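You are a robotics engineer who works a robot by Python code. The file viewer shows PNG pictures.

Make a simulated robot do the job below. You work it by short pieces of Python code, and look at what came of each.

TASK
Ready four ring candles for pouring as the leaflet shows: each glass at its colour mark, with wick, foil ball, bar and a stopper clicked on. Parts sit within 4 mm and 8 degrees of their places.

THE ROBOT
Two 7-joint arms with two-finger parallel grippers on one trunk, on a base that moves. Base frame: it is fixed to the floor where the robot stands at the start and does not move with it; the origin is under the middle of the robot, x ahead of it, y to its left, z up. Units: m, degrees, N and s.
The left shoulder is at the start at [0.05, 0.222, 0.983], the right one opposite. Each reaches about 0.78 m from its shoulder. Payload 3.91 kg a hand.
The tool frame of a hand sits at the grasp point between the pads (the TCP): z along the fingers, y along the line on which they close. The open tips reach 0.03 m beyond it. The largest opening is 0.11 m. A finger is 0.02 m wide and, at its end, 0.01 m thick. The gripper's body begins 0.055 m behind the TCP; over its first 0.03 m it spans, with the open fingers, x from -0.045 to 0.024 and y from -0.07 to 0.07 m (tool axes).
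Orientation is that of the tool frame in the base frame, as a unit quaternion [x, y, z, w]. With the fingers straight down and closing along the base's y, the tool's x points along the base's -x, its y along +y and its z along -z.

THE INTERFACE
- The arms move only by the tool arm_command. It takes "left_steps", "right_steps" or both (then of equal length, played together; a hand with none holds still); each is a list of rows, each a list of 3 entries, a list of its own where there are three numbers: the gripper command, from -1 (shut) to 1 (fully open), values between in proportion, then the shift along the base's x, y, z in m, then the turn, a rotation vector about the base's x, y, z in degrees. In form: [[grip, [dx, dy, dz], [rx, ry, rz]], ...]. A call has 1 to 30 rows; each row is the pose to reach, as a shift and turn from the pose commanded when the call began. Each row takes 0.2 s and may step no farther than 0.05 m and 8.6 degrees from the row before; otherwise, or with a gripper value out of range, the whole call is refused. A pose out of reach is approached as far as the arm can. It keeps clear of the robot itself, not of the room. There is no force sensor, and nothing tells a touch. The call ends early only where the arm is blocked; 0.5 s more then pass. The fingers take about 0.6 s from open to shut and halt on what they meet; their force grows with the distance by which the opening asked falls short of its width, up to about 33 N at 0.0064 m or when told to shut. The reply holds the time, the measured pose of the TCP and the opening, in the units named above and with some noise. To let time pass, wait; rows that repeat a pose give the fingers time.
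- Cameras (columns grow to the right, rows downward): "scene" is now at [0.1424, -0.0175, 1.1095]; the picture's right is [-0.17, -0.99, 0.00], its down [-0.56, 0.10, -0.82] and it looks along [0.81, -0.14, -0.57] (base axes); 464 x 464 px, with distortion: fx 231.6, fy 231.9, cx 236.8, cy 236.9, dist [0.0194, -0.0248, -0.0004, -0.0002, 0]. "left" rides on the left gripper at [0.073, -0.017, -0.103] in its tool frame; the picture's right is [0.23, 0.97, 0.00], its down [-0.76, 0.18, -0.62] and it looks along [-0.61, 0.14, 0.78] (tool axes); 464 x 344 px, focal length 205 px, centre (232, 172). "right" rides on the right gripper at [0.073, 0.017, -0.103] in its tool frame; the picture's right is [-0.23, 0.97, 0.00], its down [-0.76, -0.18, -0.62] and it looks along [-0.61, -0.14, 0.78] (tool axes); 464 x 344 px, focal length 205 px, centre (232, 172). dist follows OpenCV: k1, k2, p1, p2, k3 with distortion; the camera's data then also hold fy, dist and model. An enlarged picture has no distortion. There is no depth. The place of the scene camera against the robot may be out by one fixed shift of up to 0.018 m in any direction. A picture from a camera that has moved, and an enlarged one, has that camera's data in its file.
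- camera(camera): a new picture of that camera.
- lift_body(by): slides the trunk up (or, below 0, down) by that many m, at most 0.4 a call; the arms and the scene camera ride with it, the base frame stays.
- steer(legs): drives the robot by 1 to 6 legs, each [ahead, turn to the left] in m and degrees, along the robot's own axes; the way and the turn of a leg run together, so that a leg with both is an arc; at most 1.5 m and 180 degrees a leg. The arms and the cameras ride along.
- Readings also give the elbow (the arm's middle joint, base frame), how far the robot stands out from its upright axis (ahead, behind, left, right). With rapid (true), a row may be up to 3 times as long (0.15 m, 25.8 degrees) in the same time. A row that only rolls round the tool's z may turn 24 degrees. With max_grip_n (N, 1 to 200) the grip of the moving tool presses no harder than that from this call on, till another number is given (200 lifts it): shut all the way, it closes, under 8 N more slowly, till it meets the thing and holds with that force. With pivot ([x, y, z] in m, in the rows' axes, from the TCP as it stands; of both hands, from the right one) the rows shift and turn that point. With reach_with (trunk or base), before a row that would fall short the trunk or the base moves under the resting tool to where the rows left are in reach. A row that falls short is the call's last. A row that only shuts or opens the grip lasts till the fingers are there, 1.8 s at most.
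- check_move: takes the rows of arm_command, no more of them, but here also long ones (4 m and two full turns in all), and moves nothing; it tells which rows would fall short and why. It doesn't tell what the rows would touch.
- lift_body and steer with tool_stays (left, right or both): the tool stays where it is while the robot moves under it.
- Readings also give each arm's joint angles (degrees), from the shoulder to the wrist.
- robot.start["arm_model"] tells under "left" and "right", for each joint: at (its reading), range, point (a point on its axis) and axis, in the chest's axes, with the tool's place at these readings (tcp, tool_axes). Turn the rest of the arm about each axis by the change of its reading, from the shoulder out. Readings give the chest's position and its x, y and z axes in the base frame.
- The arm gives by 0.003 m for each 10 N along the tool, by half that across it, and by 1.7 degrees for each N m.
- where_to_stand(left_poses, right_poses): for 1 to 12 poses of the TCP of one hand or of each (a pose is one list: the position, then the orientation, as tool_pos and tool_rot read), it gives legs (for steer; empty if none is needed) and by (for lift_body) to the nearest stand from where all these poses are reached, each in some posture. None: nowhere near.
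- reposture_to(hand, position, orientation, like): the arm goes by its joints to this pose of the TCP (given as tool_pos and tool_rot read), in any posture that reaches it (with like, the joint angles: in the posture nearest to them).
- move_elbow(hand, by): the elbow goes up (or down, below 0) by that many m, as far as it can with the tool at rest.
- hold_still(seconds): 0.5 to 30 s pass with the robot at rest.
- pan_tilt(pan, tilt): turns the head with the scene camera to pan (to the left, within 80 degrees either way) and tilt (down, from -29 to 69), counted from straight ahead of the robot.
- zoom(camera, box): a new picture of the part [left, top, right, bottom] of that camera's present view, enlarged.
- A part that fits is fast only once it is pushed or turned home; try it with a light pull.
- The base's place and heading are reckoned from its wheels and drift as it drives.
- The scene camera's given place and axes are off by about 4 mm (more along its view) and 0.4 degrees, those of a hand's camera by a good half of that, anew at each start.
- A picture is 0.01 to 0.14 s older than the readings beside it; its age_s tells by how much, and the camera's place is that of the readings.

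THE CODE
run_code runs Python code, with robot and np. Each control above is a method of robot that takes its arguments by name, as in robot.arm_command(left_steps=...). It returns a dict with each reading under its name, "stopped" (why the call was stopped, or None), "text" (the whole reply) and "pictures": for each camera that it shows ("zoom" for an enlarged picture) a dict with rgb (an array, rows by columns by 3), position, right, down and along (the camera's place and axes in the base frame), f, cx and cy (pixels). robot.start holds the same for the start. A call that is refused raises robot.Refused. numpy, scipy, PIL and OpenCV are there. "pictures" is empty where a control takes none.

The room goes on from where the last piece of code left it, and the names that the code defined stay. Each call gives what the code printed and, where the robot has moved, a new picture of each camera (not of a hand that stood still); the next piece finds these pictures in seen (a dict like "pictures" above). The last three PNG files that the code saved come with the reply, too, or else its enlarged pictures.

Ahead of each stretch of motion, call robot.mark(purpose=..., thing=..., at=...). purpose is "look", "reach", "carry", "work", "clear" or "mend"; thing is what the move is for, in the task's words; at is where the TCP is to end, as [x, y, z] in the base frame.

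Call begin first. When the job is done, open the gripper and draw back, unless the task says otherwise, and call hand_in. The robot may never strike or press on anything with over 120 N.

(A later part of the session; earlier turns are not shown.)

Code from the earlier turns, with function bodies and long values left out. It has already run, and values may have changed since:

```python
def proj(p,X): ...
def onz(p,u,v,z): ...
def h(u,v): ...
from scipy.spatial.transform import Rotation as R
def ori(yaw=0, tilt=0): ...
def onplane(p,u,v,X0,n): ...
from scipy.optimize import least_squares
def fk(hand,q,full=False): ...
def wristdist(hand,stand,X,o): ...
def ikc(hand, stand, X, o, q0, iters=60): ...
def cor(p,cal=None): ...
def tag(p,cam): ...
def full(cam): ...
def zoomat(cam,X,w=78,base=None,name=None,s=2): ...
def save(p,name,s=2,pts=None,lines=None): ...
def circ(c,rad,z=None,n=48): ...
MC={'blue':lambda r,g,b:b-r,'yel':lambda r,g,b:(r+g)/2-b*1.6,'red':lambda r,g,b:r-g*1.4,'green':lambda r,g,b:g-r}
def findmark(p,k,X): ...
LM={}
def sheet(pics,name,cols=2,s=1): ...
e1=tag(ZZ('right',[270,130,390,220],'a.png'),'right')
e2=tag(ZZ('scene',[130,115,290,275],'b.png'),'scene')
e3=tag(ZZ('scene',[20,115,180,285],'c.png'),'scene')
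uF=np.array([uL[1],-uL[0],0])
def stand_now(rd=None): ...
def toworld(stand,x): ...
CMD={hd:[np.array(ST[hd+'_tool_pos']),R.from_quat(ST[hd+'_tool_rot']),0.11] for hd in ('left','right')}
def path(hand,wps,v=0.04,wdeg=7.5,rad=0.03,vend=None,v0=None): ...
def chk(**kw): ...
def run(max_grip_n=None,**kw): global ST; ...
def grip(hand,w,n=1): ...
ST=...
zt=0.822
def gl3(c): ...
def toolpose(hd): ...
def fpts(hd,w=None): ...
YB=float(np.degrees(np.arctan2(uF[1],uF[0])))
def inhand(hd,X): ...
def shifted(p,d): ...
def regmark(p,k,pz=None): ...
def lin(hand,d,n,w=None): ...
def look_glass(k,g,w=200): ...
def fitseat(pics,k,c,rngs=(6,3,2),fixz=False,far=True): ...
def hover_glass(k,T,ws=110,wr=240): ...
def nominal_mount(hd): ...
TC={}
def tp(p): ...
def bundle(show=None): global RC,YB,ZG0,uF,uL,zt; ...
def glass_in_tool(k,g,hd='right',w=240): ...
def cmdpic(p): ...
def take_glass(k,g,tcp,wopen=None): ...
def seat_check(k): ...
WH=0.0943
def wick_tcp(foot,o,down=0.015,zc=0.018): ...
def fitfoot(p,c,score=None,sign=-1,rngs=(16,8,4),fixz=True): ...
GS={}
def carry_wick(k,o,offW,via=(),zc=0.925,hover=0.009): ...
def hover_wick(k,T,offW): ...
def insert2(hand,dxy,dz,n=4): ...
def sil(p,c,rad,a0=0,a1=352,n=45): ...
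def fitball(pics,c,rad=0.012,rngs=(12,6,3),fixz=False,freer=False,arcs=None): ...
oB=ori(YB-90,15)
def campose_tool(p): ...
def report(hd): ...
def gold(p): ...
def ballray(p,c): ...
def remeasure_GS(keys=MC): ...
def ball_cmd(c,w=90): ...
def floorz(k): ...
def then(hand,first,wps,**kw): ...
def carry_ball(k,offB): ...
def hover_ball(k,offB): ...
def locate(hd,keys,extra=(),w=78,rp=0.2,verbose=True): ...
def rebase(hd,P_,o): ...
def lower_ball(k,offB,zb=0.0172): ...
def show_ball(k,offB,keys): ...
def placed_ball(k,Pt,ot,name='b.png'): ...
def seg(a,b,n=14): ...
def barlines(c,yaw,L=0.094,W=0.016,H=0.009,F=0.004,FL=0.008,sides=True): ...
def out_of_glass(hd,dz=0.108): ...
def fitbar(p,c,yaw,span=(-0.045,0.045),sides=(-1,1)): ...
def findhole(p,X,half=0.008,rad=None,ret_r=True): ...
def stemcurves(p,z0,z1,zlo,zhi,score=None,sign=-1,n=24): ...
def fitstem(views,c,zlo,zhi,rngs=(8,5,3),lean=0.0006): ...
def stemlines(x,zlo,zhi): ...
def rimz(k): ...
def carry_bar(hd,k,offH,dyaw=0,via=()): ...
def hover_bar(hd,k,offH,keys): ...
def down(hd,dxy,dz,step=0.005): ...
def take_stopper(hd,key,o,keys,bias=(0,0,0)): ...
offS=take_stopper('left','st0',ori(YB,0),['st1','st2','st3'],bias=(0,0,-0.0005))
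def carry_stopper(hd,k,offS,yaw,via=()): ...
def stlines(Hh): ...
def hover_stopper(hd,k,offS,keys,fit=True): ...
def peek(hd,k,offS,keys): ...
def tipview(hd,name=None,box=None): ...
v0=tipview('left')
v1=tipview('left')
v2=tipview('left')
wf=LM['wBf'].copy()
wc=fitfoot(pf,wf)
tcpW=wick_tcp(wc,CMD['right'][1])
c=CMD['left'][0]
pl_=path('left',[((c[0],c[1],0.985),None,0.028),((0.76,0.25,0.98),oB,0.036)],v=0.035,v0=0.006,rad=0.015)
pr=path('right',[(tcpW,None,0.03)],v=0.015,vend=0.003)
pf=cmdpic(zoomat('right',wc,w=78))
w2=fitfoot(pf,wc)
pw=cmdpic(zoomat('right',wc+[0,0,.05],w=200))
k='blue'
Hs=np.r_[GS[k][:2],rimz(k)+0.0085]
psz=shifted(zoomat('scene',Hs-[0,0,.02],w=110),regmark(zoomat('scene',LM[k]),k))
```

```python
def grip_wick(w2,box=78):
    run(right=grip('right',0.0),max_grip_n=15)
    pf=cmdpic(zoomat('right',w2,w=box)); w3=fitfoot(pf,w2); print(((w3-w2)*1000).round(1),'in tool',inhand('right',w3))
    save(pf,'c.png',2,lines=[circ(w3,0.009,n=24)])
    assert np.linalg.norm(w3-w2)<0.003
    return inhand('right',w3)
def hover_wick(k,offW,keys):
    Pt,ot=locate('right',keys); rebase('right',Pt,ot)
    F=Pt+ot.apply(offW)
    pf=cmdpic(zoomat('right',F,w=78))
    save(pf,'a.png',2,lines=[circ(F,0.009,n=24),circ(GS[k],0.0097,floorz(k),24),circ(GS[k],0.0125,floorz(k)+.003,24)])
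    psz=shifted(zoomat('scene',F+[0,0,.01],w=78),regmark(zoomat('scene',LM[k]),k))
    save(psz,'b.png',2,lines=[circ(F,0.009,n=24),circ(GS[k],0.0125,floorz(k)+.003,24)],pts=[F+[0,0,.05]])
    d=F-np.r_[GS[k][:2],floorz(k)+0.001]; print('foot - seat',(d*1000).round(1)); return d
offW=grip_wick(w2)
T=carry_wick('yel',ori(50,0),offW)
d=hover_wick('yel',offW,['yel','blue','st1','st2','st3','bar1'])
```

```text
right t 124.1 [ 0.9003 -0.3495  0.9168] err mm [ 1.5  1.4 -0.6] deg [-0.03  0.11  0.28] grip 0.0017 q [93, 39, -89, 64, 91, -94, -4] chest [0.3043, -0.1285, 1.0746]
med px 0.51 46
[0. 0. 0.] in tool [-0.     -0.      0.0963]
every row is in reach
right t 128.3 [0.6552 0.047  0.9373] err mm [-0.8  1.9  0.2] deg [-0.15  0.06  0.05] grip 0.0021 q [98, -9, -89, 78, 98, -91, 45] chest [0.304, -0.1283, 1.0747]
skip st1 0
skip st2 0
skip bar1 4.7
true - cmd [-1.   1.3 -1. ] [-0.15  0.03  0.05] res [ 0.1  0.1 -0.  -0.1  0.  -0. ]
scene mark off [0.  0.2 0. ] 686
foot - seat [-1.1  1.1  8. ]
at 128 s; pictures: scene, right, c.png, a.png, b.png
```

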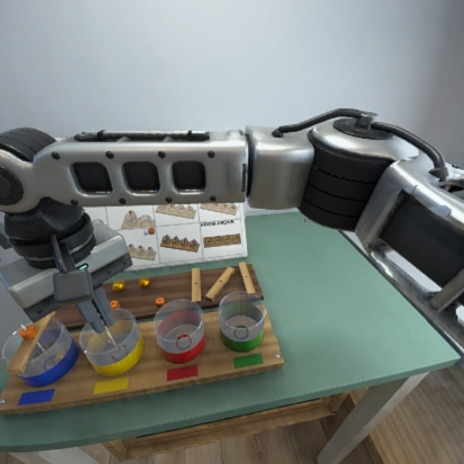

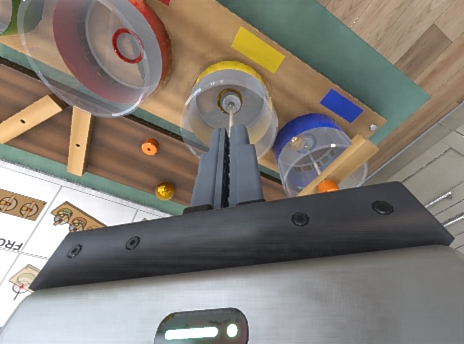

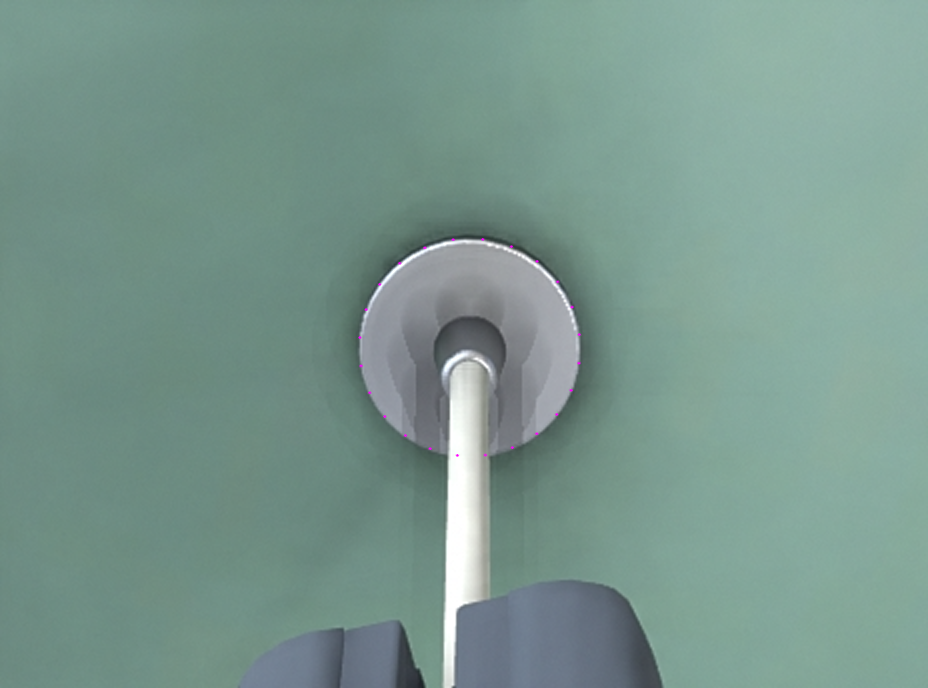

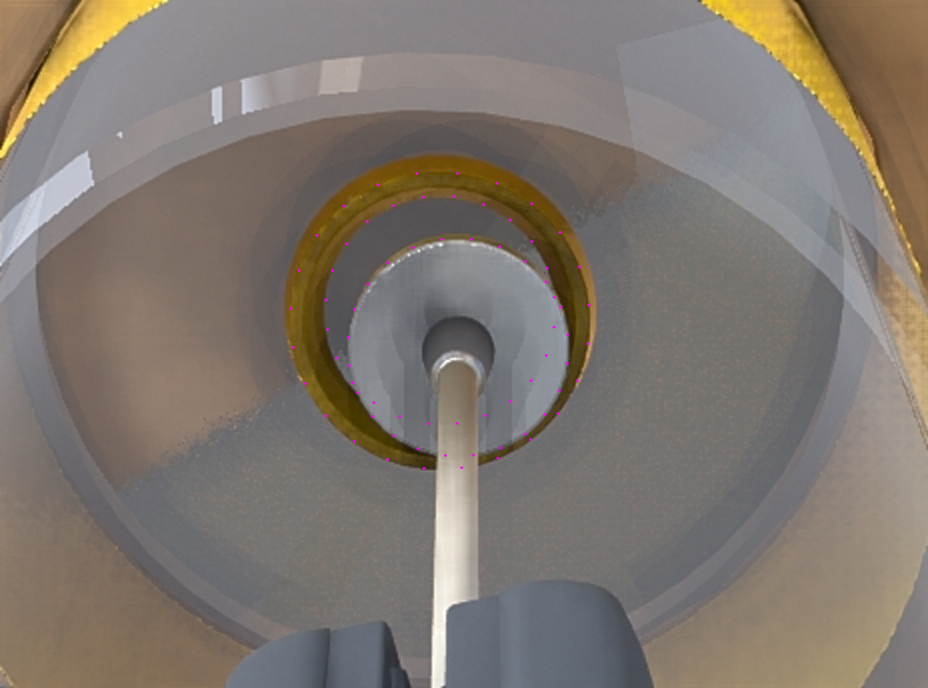

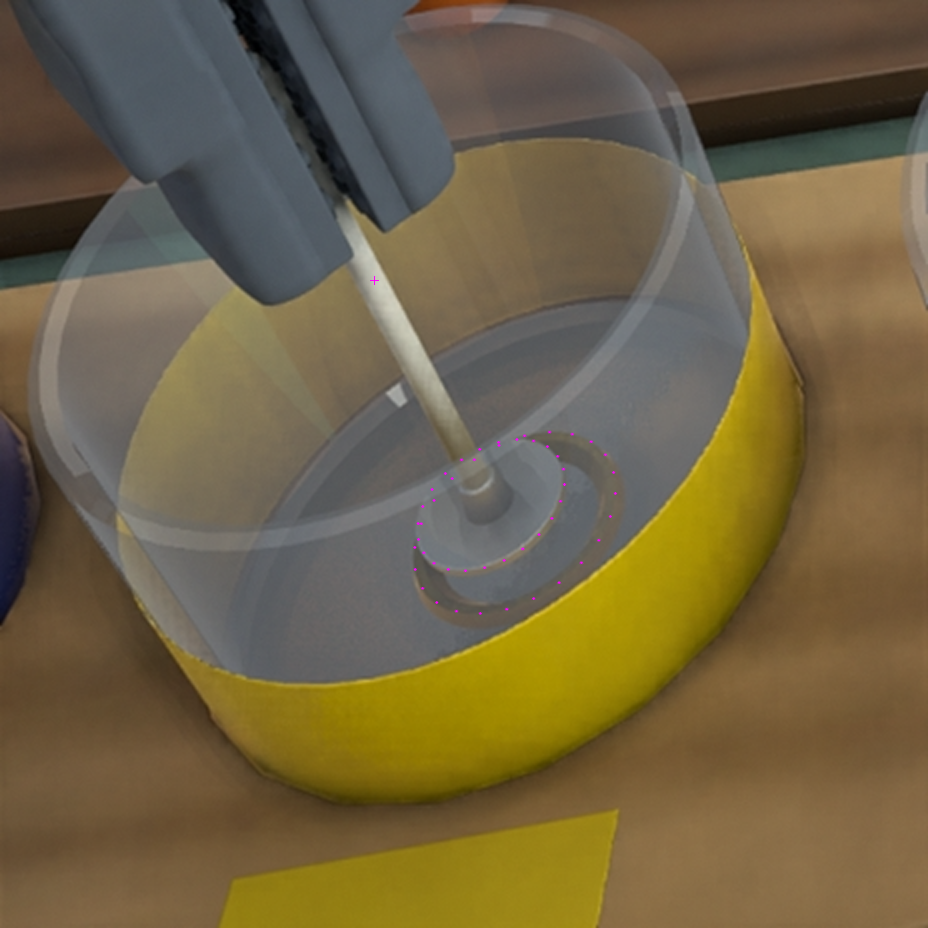

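```python
import inspect
def locate(hd,keys,extra=(),w=78,rp=0.2,verbose=True):
    base=full(hd); ob=[]
    for k in keys:
        z=zoomat(hd,LM[k],base=base,w=140 if k in MC else w)
        if z is None: continue
        if k in MC: Xf,sz=findmark(z,k,LM[k]); good=Xf is not None and 655<sz<725
        else: Xf,sz=findhole(z,LM[k],rad=0.002 if k[0]=='s' else 0.0022); good=Xf is not None and 3.5<sz<5.0 and np.linalg.norm(Xf-LM[k])<0.005
        if good:
            uv=proj(cor(z),Xf); ob.append((k,np.array([(uv[0]-z['cx'])/z['f'],(uv[1]-z['cy'])/z['f']])))
    P0,o0,_=CMD[hd]; Pc,oc=campose_tool(base); Pr,orr=toolpose(hd)
    om=R.concatenate([o0,oc,orr]).mean()
    def pose(x): return P0+x[:3],R.from_rotvec(x[3:])*om
    def res(x,raw=False):
        P_,o=pose(x); rr=[np.zeros(0)]
        for k,xy in ob:
            d=TC[hd][1].T@(o.inv().apply(LM[k]-P_)-TC[hd][0]); rr.append((d[:2]-xy*d[2])/0.00025)
        for p,uv,Xt in extra:
            q=cor(p); X=P_+o.apply(Xt); rr.append((proj(q,X)-uv)/q['f']*((X-q['position'])@q['along'])/0.0003)
        if raw: return (np.concatenate(rr)*0.25).round(1)
        rr+=[x[3:]/np.radians(rp),(P_-(P0+Pc+Pr)/3)/0.0012]
        return np.concatenate(rr)
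    s=least_squares(res,np.zeros(6),x_scale=0.001,loss='soft_l1',f_scale=2); P_,o=pose(s.x)
    if verbose: print('true - cmd',((P_-P0)*1000).round(1),np.degrees((o*o0.inv()).as_rotvec()).round(2),[k for k,_ in ob],'res',res(s.x,True))
    return P_,o
run(right=insert2('right',(0.0009,-0.001),-0.008))
d=hover_wick('yel',offW,['yel','blue','st3','bar1'])
stand=stand_now(); qn=np.array(ST['right_joint angles'])
FLIP=R.from_euler('z',180,degrees=True)
def wick_tcp(foot,o,down=0.015,zc=0.018): return np.array([foot[0],foot[1],foot[2]-0.001+WH-down])-o.apply([0,0,zc])
for nm,ft,yaw,t in [('C',LM['wCf'],0,40),('C',LM['wCf'],15,45),('C@r3',np.r_[GS['red'][:2],0.832],70,42),('C@r3',np.r_[GS['red'][:2],0.832],90,42),('D',LM['wDf'],41,70),('D',LM['wDf'],45,75),('D@r4',np.r_[GS['green'][:2],0.832],75,70),('D@r4',np.r_[GS['green'][:2],0.832],95,70)]:
    for dz in (0,0.1):
        o=ori(yaw,t); X=wick_tcp(ft,o)+[0,0,dz]; q,e=ikc('right',stand,X,o,[85,30,-80,60,70,-60,20]); print(nm,yaw,t,dz,round(e,4),q.round(0),toworld(stand,fk('right',q,True)[2][3]).round(2),toworld(stand,fk('right',q,True)[2][5]).round(2))
```

```text
right t 129.5 [0.6567 0.0447 0.9281] err mm [ 0.8 -0.7  0. ] deg [-0.11 -0.02 -0.1 ] grip 0.0021 q [98, -9, -91, 79, 98, -90, 44] chest [0.3031, -0.1277, 1.0784]
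true - cmd [0.8 0.2 0.9] [-0.05 -0.04 -0.01] ['yel', 'blue', 'st3', 'bar1'] res [ 0.1  0.1  0.  -0.  -0.1 -0.   0.   0. ]
scene mark off [0.  0.2 0. ] 686
foot - seat [0.7 0.2 0.9]
C 0 40 0 0.0 [ 78.  29. -61.  43.  53. -59.  19.] [ 0.66 -0.44  1.03] [ 0.94 -0.37  1.06]
C 0 40 0.1 0.0 [ 91.  28. -66.  40.  60. -67.  17.] [ 0.66 -0.43  1.09] [ 0.94 -0.37  1.16]
C 15 45 0 0.0 [ 73.  33. -52.  46.  62. -54.  -3.] [ 0.65 -0.46  1.01] [ 0.93 -0.41  1.05]
C 15 45 0.1 0.0 [ 86.  33. -59.  44.  67. -62.  -2.] [ 0.66 -0.46  1.07] [ 0.93 -0.41  1.15]
C@r3 70 42 0 0.0 [ 76.  36. -79. 129.  62. -63.  32.] [ 0.64 -0.47  1.02] [ 0.62 -0.18  1.06]
C@r3 70 42 0.1 0.0 [ 96.  35. -77. 126.  82. -64.  33.] [ 0.65 -0.47  1.11] [ 0.62 -0.18  1.16]
C@r3 90 42 0 0.0 [ 72.  37. -73. 120.  82. -60.  -3.] [ 0.64 -0.47  1.01] [ 0.67 -0.19  1.06]
C@r3 90 42 0.1 0.0 [ 88.  35. -70. 118.  97. -65.   0.] [ 0.65 -0.47  1.08] [ 0.67 -0.19  1.16]
D 41 70 0 0.0 [ 63.  17. -38.  42.  83. -34. -45.] [ 0.65 -0.38  0.96] [ 0.93 -0.31  0.97]
D 41 70 0.1 0.0 [ 72.  21. -43.  48.  78. -40. -29.] [ 0.66 -0.4   1.01] [ 0.93 -0.31  1.07]
D 45 75 0 0.0 [ 62.  14. -28.  36.  91. -38. -64.] [ 0.65 -0.37  0.96] [ 0.94 -0.32  0.95]
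D 45 75 0.1 0.0 [ 70.  19. -36.  45.  86. -41. -44.] [ 0.66 -0.39  0.99] [ 0.94 -0.32  1.05]
D@r4 75 70 0 0.0 [ 17.  56. -30. 133.  83. -38. -24.] [ 0.48 -0.57  0.92] [ 0.63 -0.34  0.98]
D@r4 75 70 0.1 0.0 [ 35.  56. -26. 137.  87. -49.  -7.] [ 0.52 -0.57  0.95] [ 0.63 -0.34  1.08]
D@r4 95 70 0 0.0 [ 22.  44. -24. 118. 105. -64. -50.] [ 0.5  -0.53  0.88] [ 0.7  -0.34  0.98]
D@r4 95 70 0.1 0.0 [ 38.  46. -23. 122. 110. -67. -34.] [ 0.55 -0.53  0.92] [ 0.7  -0.34  1.08]
at 130 s; pictures: scene, right, a.png, b.png
```

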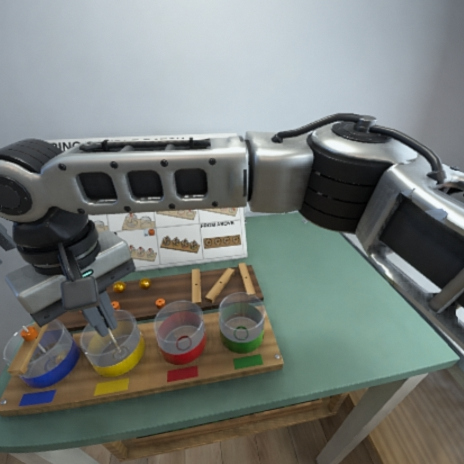

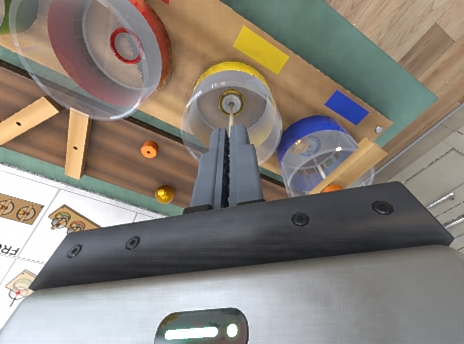

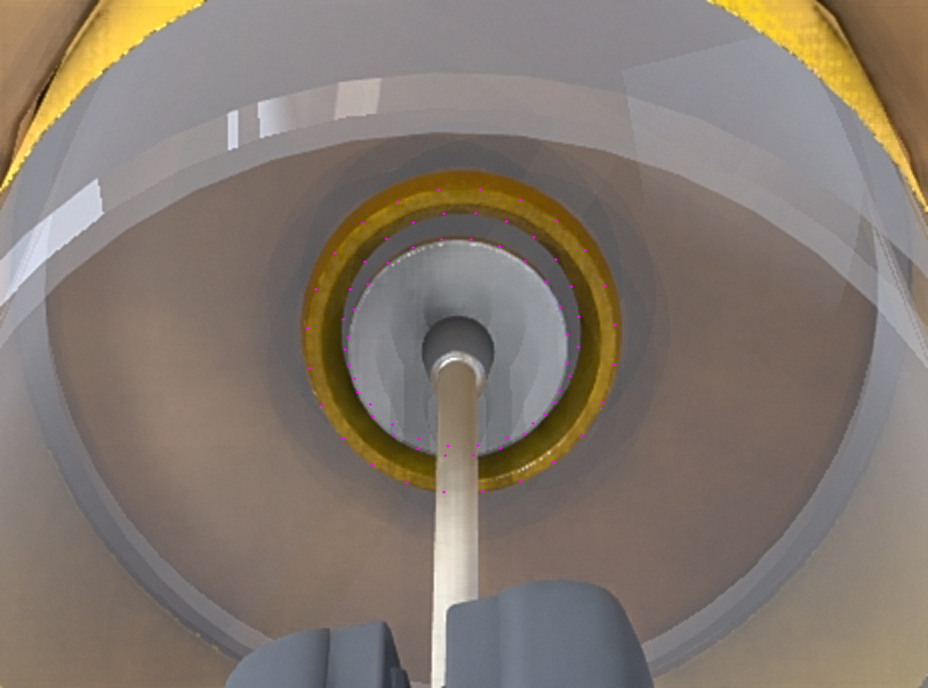

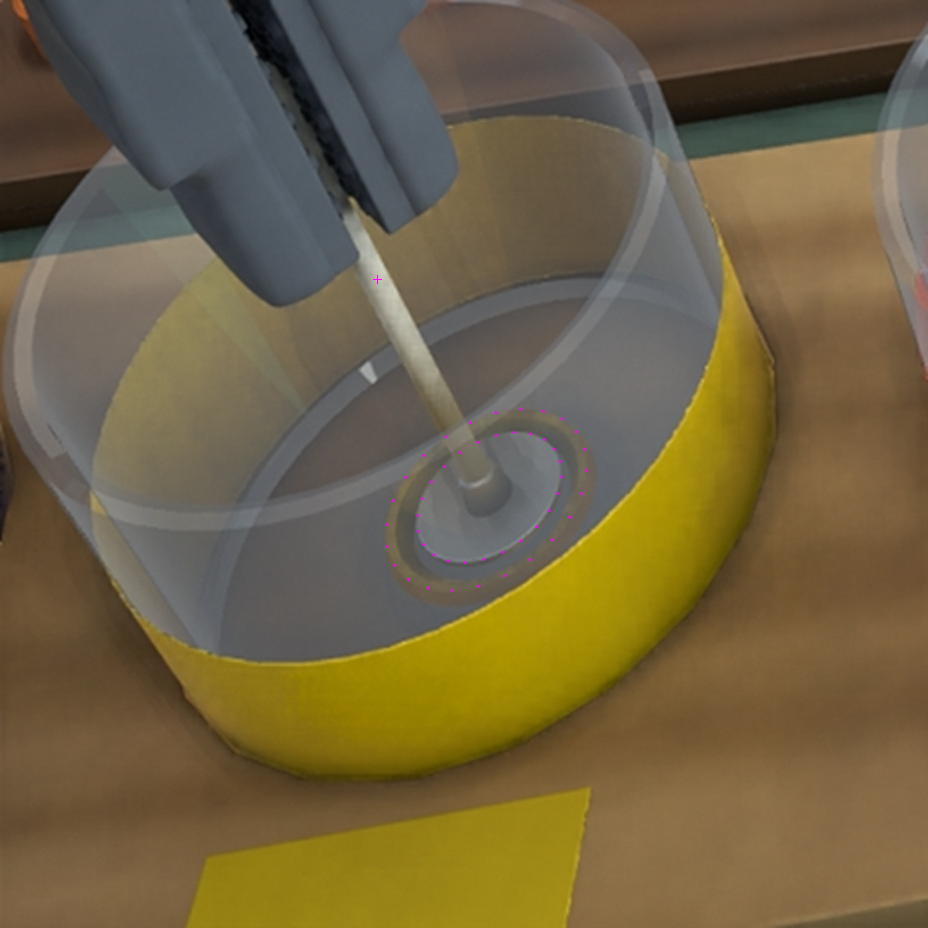

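```python
c=CMD['right'][0]; wf=LM['wCf'].copy(); o=ori(5,42); tcpW=wick_tcp(wf,o); pre=tcpW+[-0.012,0,0.036]; print(tcpW)
robot.mark(purpose='clear',thing='wick',at=[c[0],c[1],0.99])
run(right=grip('right',0.022,2))
pl_=path('right',[((c[0],c[1],1.0),None,0.022),((0.83,-0.24,1.0),ori(25,20),0.03),((pre[0]-0.02,pre[1],0.985),o,0.03),(pre,o,0.03)],v=0.04,rad=0.02,v0=0.008,vend=0.004)
chk(right=pl_+[(tcpW,o,0.03)])
robot.mark(purpose='reach',thing='wick',at=list(map(float,pre)))
run(right=pl_); print(ST['right_elbow'])
pw=cmdpic(zoomat('right',wf+[0,0,.05],w=260)); save(pw,'a.png',2,pts=[wf,wf+[0,0,WH-.001]],lines=[circ(wf,0.009,n=24)])
psz=zoomat('scene',wf+[0,0,.06],w=78); save(psz,'b.png',2,pts=[wf,wf+[0,0,WH-.001]]+list(fpts('right')))
k='yel'; Wt=np.r_[GS[k][:2],floorz(k)+WH]
psw=shifted(zoomat('scene',Wt-[0,0,.045],w=100),regmark(zoomat('scene',LM[k]),k)); save(psw,'c.png',2,pts=[Wt],lines=[circ(GS[k],0.009,floorz(k)+.001,24)])
```

```text
[ 1.0602 -0.3739  0.9127]
right t 130.3 [0.6568 0.0447 0.928 ] err mm [ 0.  -0.9 -1. ] deg [-0.06  0.02 -0.09] grip 0.0218 q [98, -9, -91, 79, 98, -90, 44] chest [0.3032, -0.1276, 1.0783]
every row is in reach
right t 134.6 [ 1.0483 -0.3755  0.9485] err mm [ 0.1 -1.6 -0.2] deg [ 0.01 -0.03  0.41] grip 0.0299 q [89, 38, -85, 53, 73, -54, 21] chest [0.3035, -0.1287, 1.0749]
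[0.6477, -0.4786, 1.0745]
scene mark off [-0.   0.1  0. ] 697
at 135 s; pictures: scene, right, a.png, b.png, c.png
```

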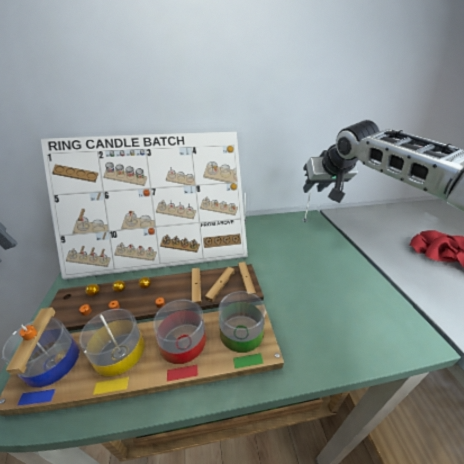

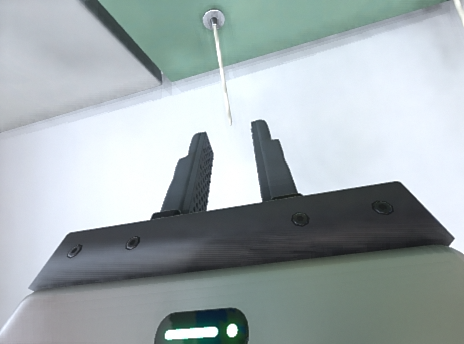

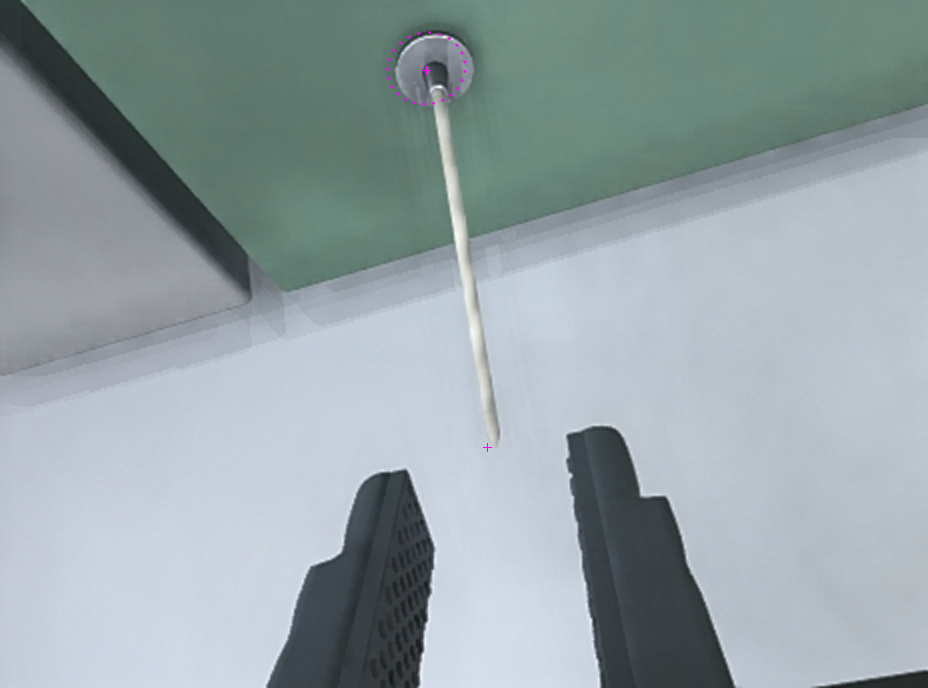

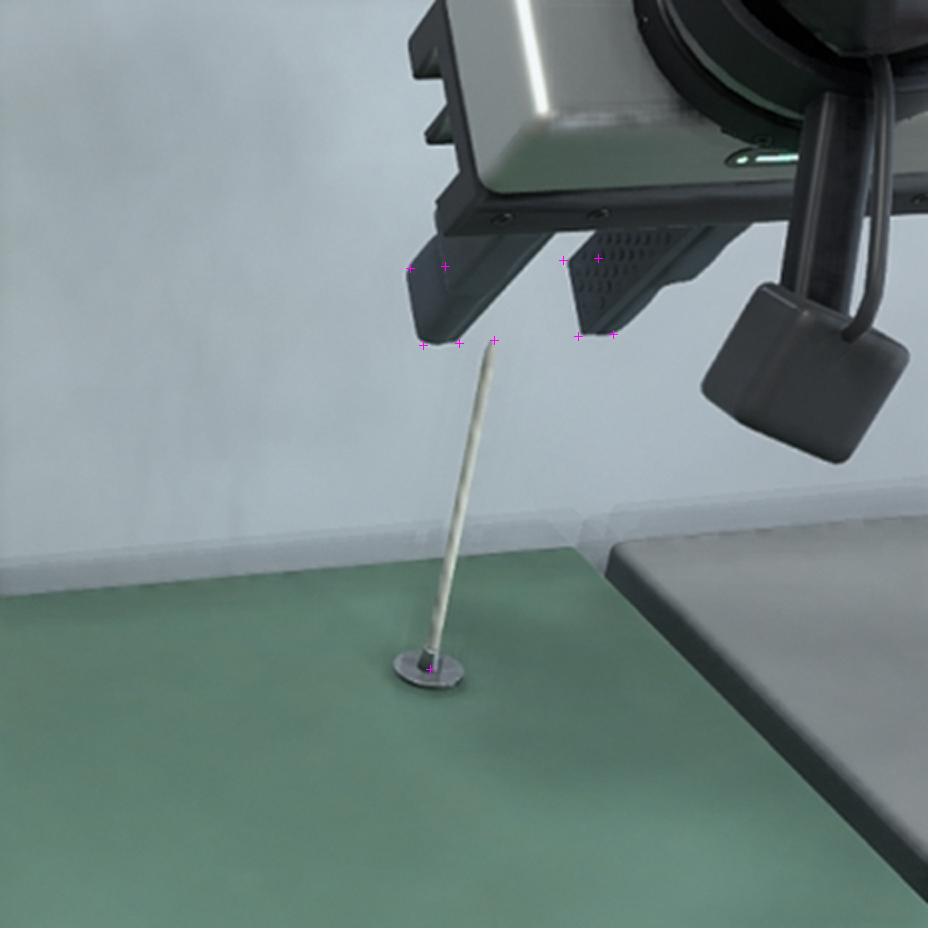

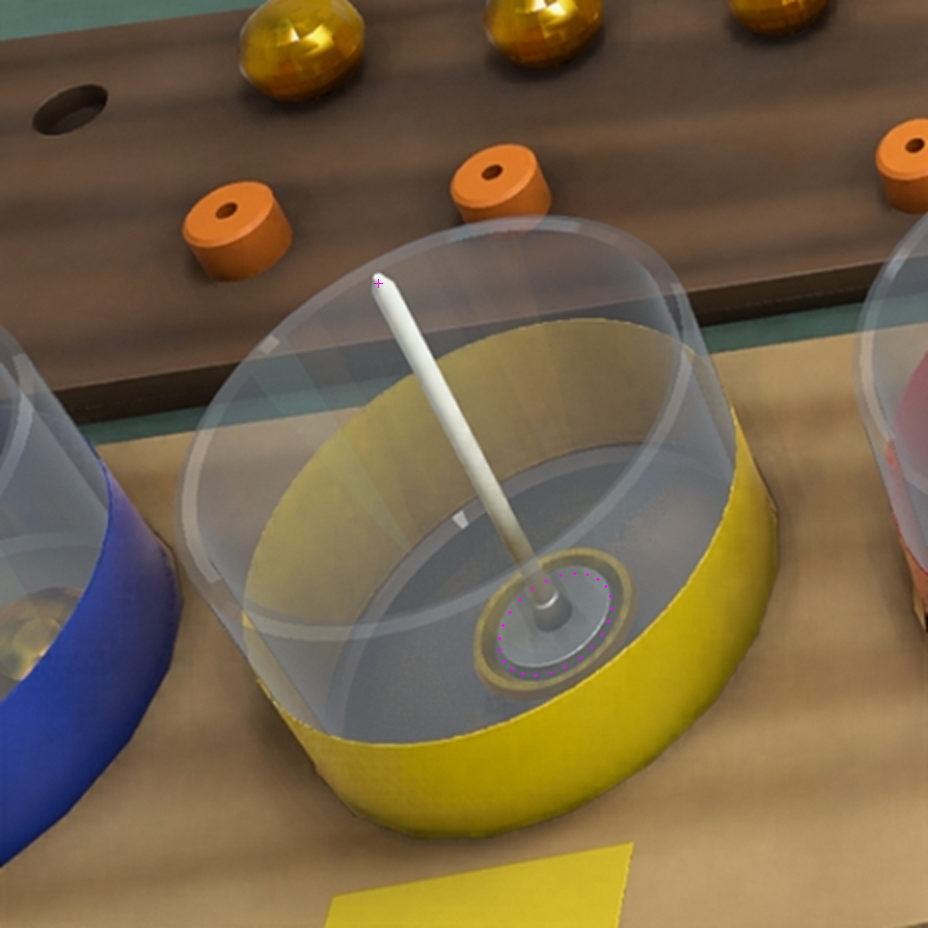

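```python
pf=cmdpic(zoomat('right',wf,w=90)); wc=fitfoot(pf,wf,rngs=(24,12,6,4)); print('wick C',((wc-wf)*1000).round(1))
tcpW=wick_tcp(wc,CMD['right'][1])
robot.mark(purpose='reach',thing='wick',at=list(map(float,tcpW)))
run(right=path('right',[(tcpW,None,0.03)],v=0.013,vend=0.003))
pf=cmdpic(zoomat('right',wc,w=78)); w2=fitfoot(pf,wc); print(((w2-wc)*1000).round(1),'in tool',inhand('right',w2))
pw=cmdpic(zoomat('right',wc+[0,0,.05],w=260)); save(pw,'a.png',2,pts=[w2,w2+[0,0,WH-.001],w2+[0,0,.07]],lines=[circ(w2,0.009,n=24)])
if abs(inhand('right',w2)[1])<0.0012:
    offW=grip_wick(w2)
    pw=cmdpic(zoomat('right',wc+[0,0,.05],w=260)); save(pw,'b.png',2)
```

```text
med px 0.54 46
wick C [1.2 1.9 0. ]
right t 136.1 [ 1.0624 -0.3732  0.9128] err mm [ 1.  -1.2  0.1] deg [ 0.01 -0.03  0.41] grip 0.0299 q [87, 34, -88, 45, 76, -48, 18] chest [0.3036, -0.1286, 1.0722]
med px 0.48 46
[-1.1 -0.1  0. ] in tool [ 0.0532 -0.0001  0.0755]
right t 137.6 [ 1.0623 -0.3728  0.9126] err mm [ 0.9 -0.8 -0.1] deg [ 0.01 -0.03  0.41] grip 0.0015 q [87, 34, -88, 45, 76, -48, 18] chest [0.3036, -0.1286, 1.0722]
med px 0.52 46
[0.4 0.  0. ] in tool [ 0.0529 -0.0001  0.0757]
at 138 s; pictures: scene, right, a.png, c.png, b.png
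```

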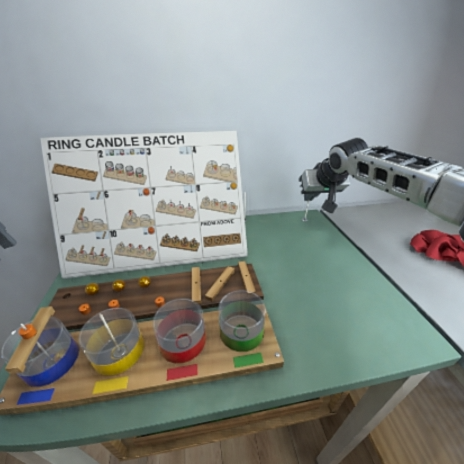

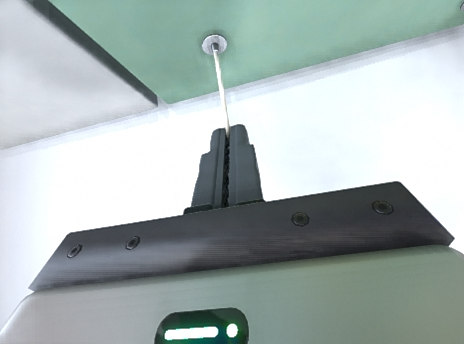

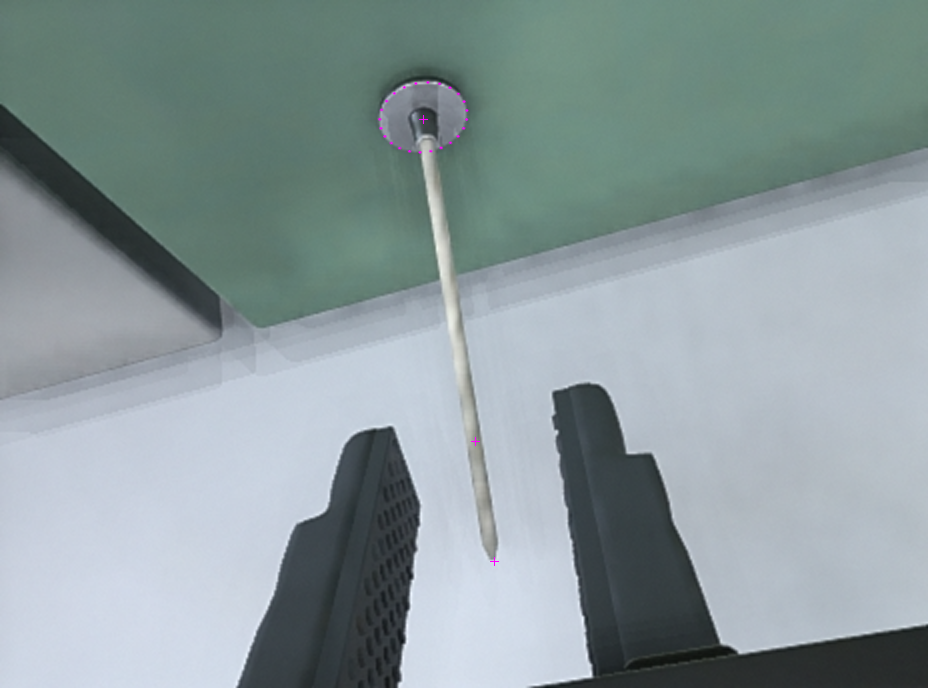

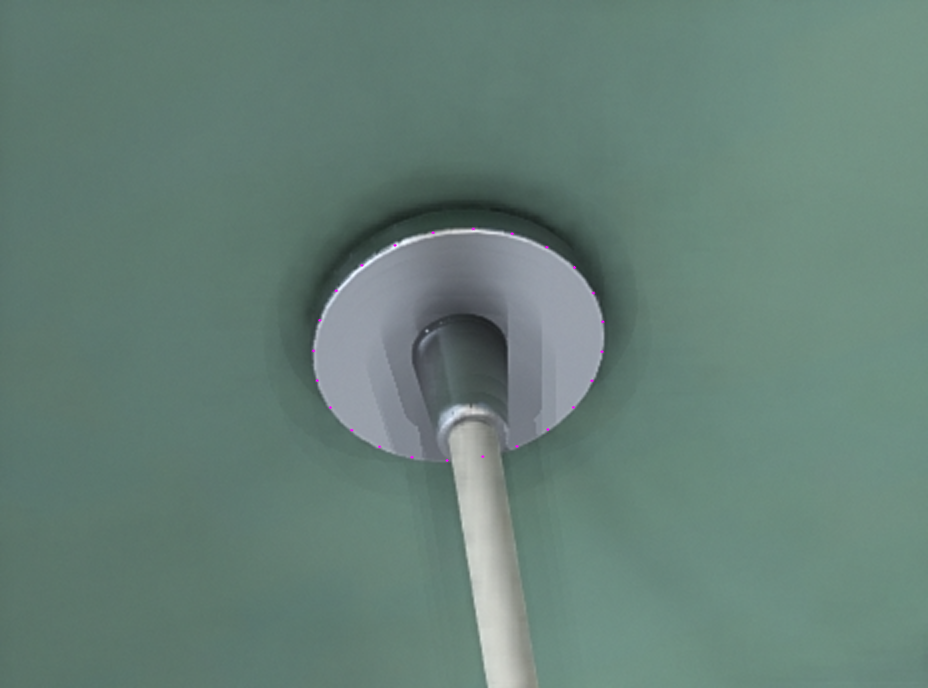

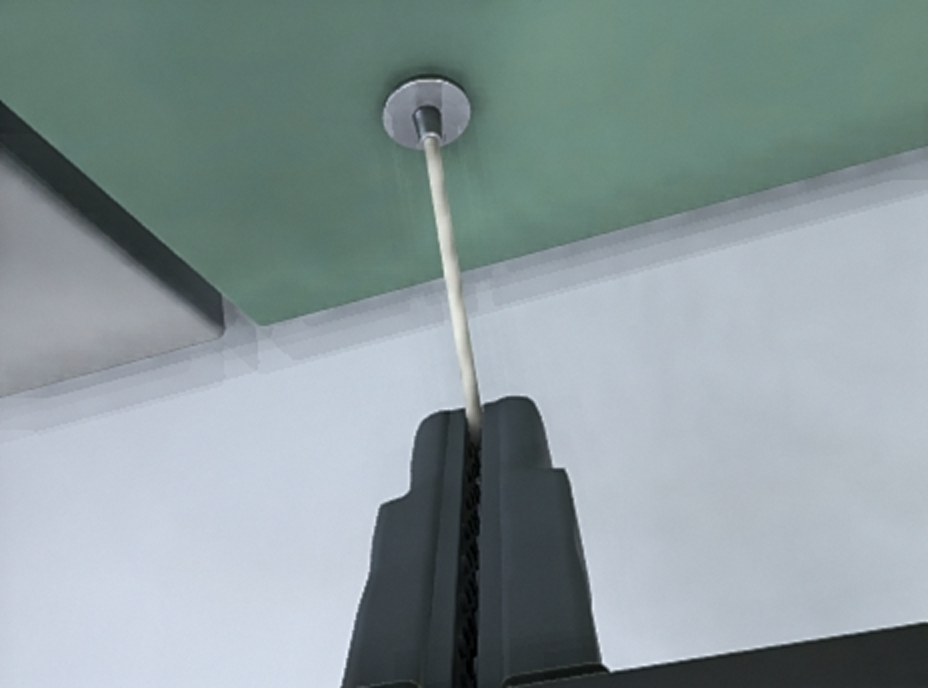

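```python
T=carry_wick('red',ori(85,42),offW,via=[((0.85,-0.30,1.016),ori(35,42))])
print(ST['right_elbow'])
d=hover_wick('red',offW,['red','yel','blue','st3','bar1','st2'])
```

```text
every row is in reach
right t 142.0 [ 0.6693 -0.0663  0.9328] err mm [ 0.1 -2.3  0.4] deg [ 0.15 -0.04  0.12] grip 0.0017 q [87, 38, -87, 123, 83, -50, 8] chest [0.305, -0.1279, 1.0739]
[0.6442, -0.4831, 1.06]
true - cmd [-0.  -0.9 -0.7] [ 0.1  -0.06  0.18] ['yel', 'st3', 'bar1', 'st2'] res [-0. -0. -0. -0.  0.  0.  0.  0.]
scene mark off [-0.   0.1  0. ] 700
foot - seat [ 0.  -0.7  8.4]
at 142 s; pictures: scene, right, a.png, b.png
```

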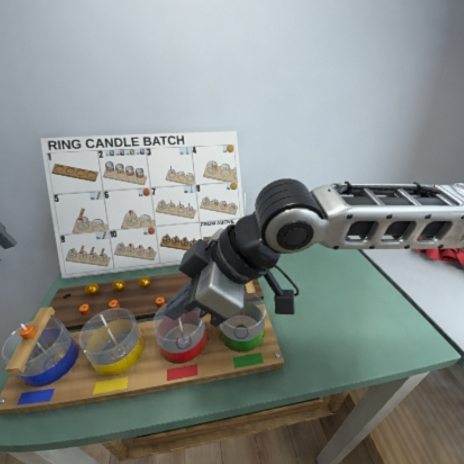

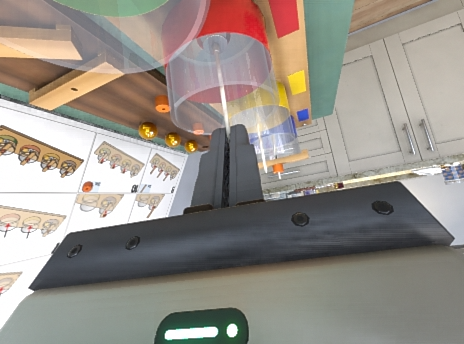

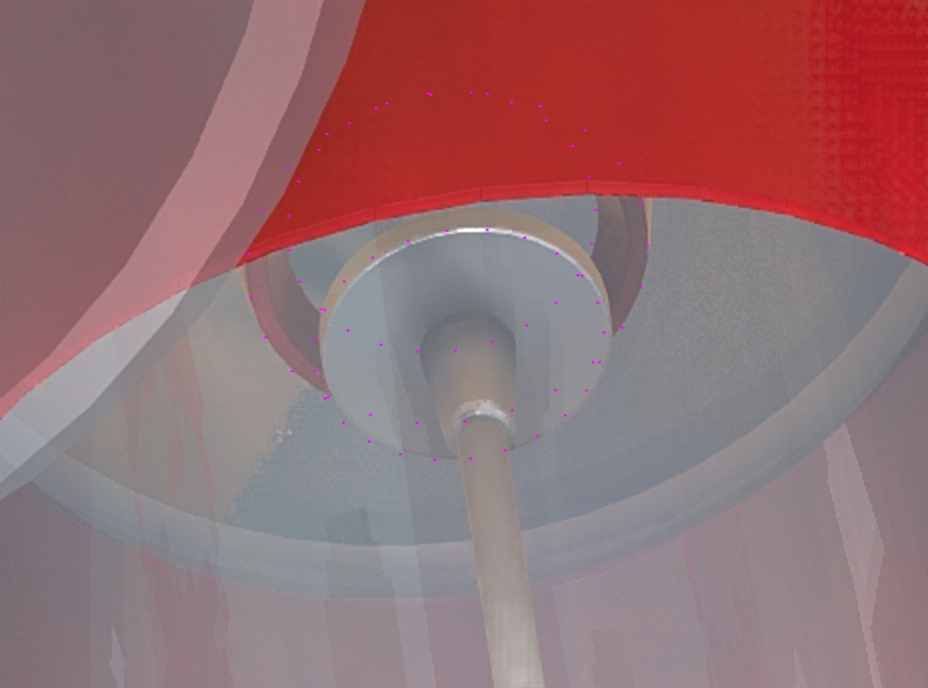

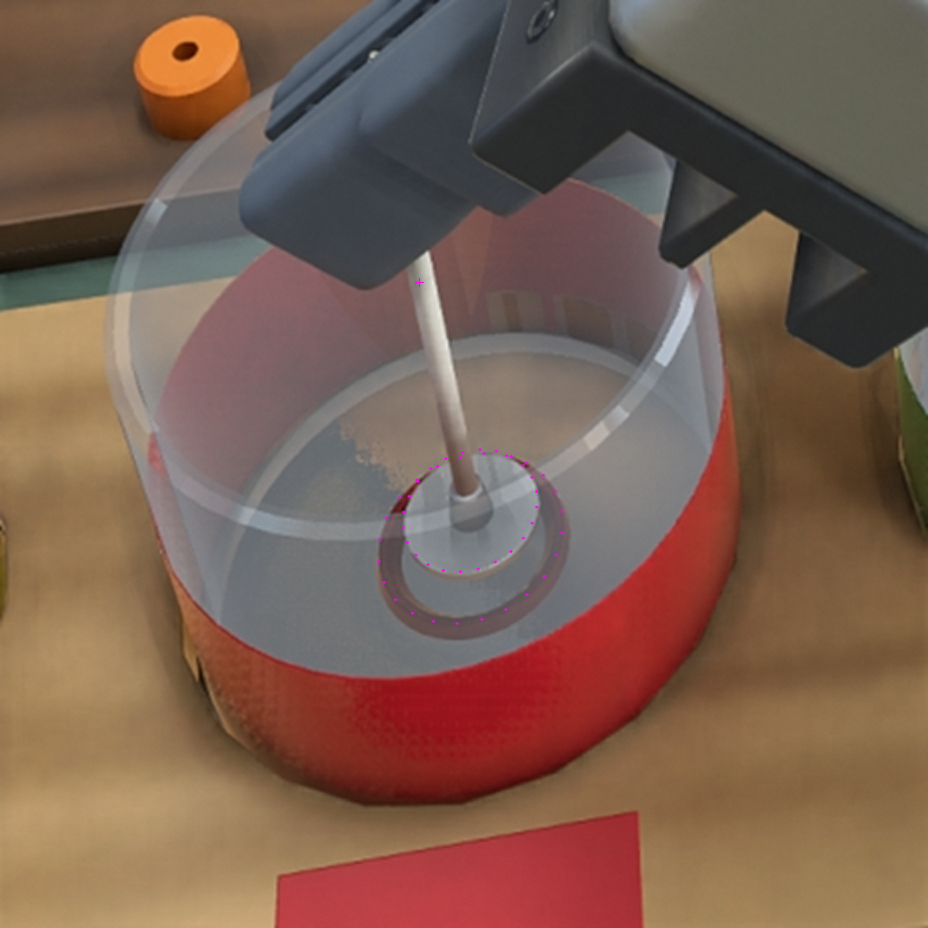

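```python
run(right=insert2('right',(0.0001,0.0007),-0.008))
d=hover_wick('red',offW,['yel','st3','bar1','st2'])
e1c=cor(e1);e2c=cor(e2)
EB=onz(e2c,*h(680,813),zt+.003); EBL=onz(cor(e3),*h(265,886),zt+.003); ue=(EB-EBL)/np.linalg.norm(EB-EBL); ET=onplane(e2c,*h(616,92),EB,ue); print(EB,ET,ue)
def boxpts(x,y,z,st=0.008):
    g=[np.linspace(a,b,max(2,int((b-a)/st)+1)) for a,b in (x,y,z)]; return np.stack(np.meshgrid(*g),-1).reshape(-1,3)
def handpts(w=0.03):
    a=np.linspace(0,2*np.pi,24); cyl=np.array([[0.047*np.cos(t),0.047*np.sin(t),z] for t in a for z in np.linspace(-0.24,-0.1,14)])
    return {'fingers':boxpts((-.01,.01),(-w/2-.014,w/2+.014),(-.055,.03),.005),'body':boxpts((-.045,.026),(-.062,.062),(-.11,-.055)),'wrist':cyl,'cam':boxpts((.058,.1),(-.003,.04),(-.135,-.09))}
HP=handpts()
def clear(tcp,o):
    out={}; ax=(ET-EB); Lx=np.linalg.norm(ax); ax/=Lx
    for k,Pn in HP.items():
        W=tcp+o.apply(Pn); d=W-EB; s=np.clip(d@ax,0,Lx); t=np.clip(-d@ue,0,0.42); de=np.linalg.norm(d-np.outer(s,ax)+np.outer(t,ue),axis=1).min()-0.003
        out[k]=(round(de*1000),round((0.04-((W-LM['wDf'])@uF).max())*1000),round((W[:,2].min()-zt)*1000))
    return out
for flip in (0,1):
  for t,yaw in ((55,30),(60,30),(60,38),(65,34),(65,40),(70,36),(70,42)):
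    o=ori(yaw,t)*(FLIP if flip else R.identity()); X=wick_tcp(LM['wDf'],o,zc=0.02)
    print(flip,t,yaw,round(wristdist('right',stand,X,o),3),clear(X,o))
```

```text
right t 143.2 [ 0.6698 -0.0643  0.9252] err mm [ 0.5 -0.1  1.4] deg [ 0.05  0.01 -0.05] grip 0.0017 q [86, 38, -88, 123, 82, -50, 8] chest [0.3049, -0.1279, 1.0739]
true - cmd [ 0.2 -0.   0.4] [ 0.01  0.   -0.04] ['st3', 'bar1', 'st2'] res [ 0.  -0.1 -0.   0.  -0.   0. ]
scene mark off [0.  0.1 0. ] 700
foot - seat [ 0.3 -0.   0.8]
[ 0.8999 -0.1767  0.8231] [ 1.0477 -0.1549  1.0841] [ 0.1456 -0.9893  0.    ]
0 55 30 0.556 {'fingers': (40, 16, 65), 'body': (-3, 50, 101), 'wrist': (24, 101, 110), 'cam': (37, 153, 61)}
0 60 30 0.549 {'fingers': (40, 16, 66), 'body': (1, 56, 94), 'wrist': (27, 108, 99), 'cam': (37, 154, 48)}
0 60 38 0.561 {'fingers': (46, 14, 66), 'body': (4, 46, 94), 'wrist': (40, 99, 99), 'cam': (55, 146, 48)}
0 65 34 0.55 {'fingers': (44, 15, 66), 'body': (1, 57, 88), 'wrist': (36, 111, 87), 'cam': (47, 150, 35)}
0 65 40 0.56 {'fingers': (49, 13, 66), 'body': (8, 49, 88), 'wrist': (46, 102, 87), 'cam': (60, 144, 35)}
0 70 36 0.55 {'fingers': (47, 15, 67), 'body': (5, 59, 81), 'wrist': (41, 113, 76), 'cam': (52, 147, 23)}
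0 70 42 0.562 {'fingers': (53, 13, 67), 'body': (12, 51, 81), 'wrist': (53, 104, 76), 'cam': (65, 140, 23)}
1 55 30 0.556 {'fingers': (40, 16, 65), 'body': (-2, 60, 86), 'wrist': (24, 101, 110), 'cam': (40, 55, 190)}
1 60 30 0.549 {'fingers': (40, 16, 66), 'body': (1, 65, 78), 'wrist': (26, 109, 99), 'cam': (43, 67, 185)}
1 60 38 0.561 {'fingers': (46, 14, 66), 'body': (8, 54, 78), 'wrist': (40, 99, 99), 'cam': (49, 59, 185)}
1 65 34 0.55 {'fingers': (44, 15, 66), 'body': (5, 64, 70), 'wrist': (35, 110, 88), 'cam': (51, 74, 178)}
1 65 40 0.56 {'fingers': (49, 13, 66), 'body': (12, 55, 70), 'wrist': (46, 102, 88), 'cam': (56, 67, 178)}
1 70 36 0.55 {'fingers': (47, 15, 67), 'body': (10, 65, 63), 'wrist': (41, 113, 77), 'cam': (58, 82, 172)}
1 70 42 0.562 {'fingers': (53, 13, 67), 'body': (17, 56, 63), 'wrist': (52, 104, 77), 'cam': (65, 75, 172)}
at 143 s; pictures: scene, right, a.png, b.png
```

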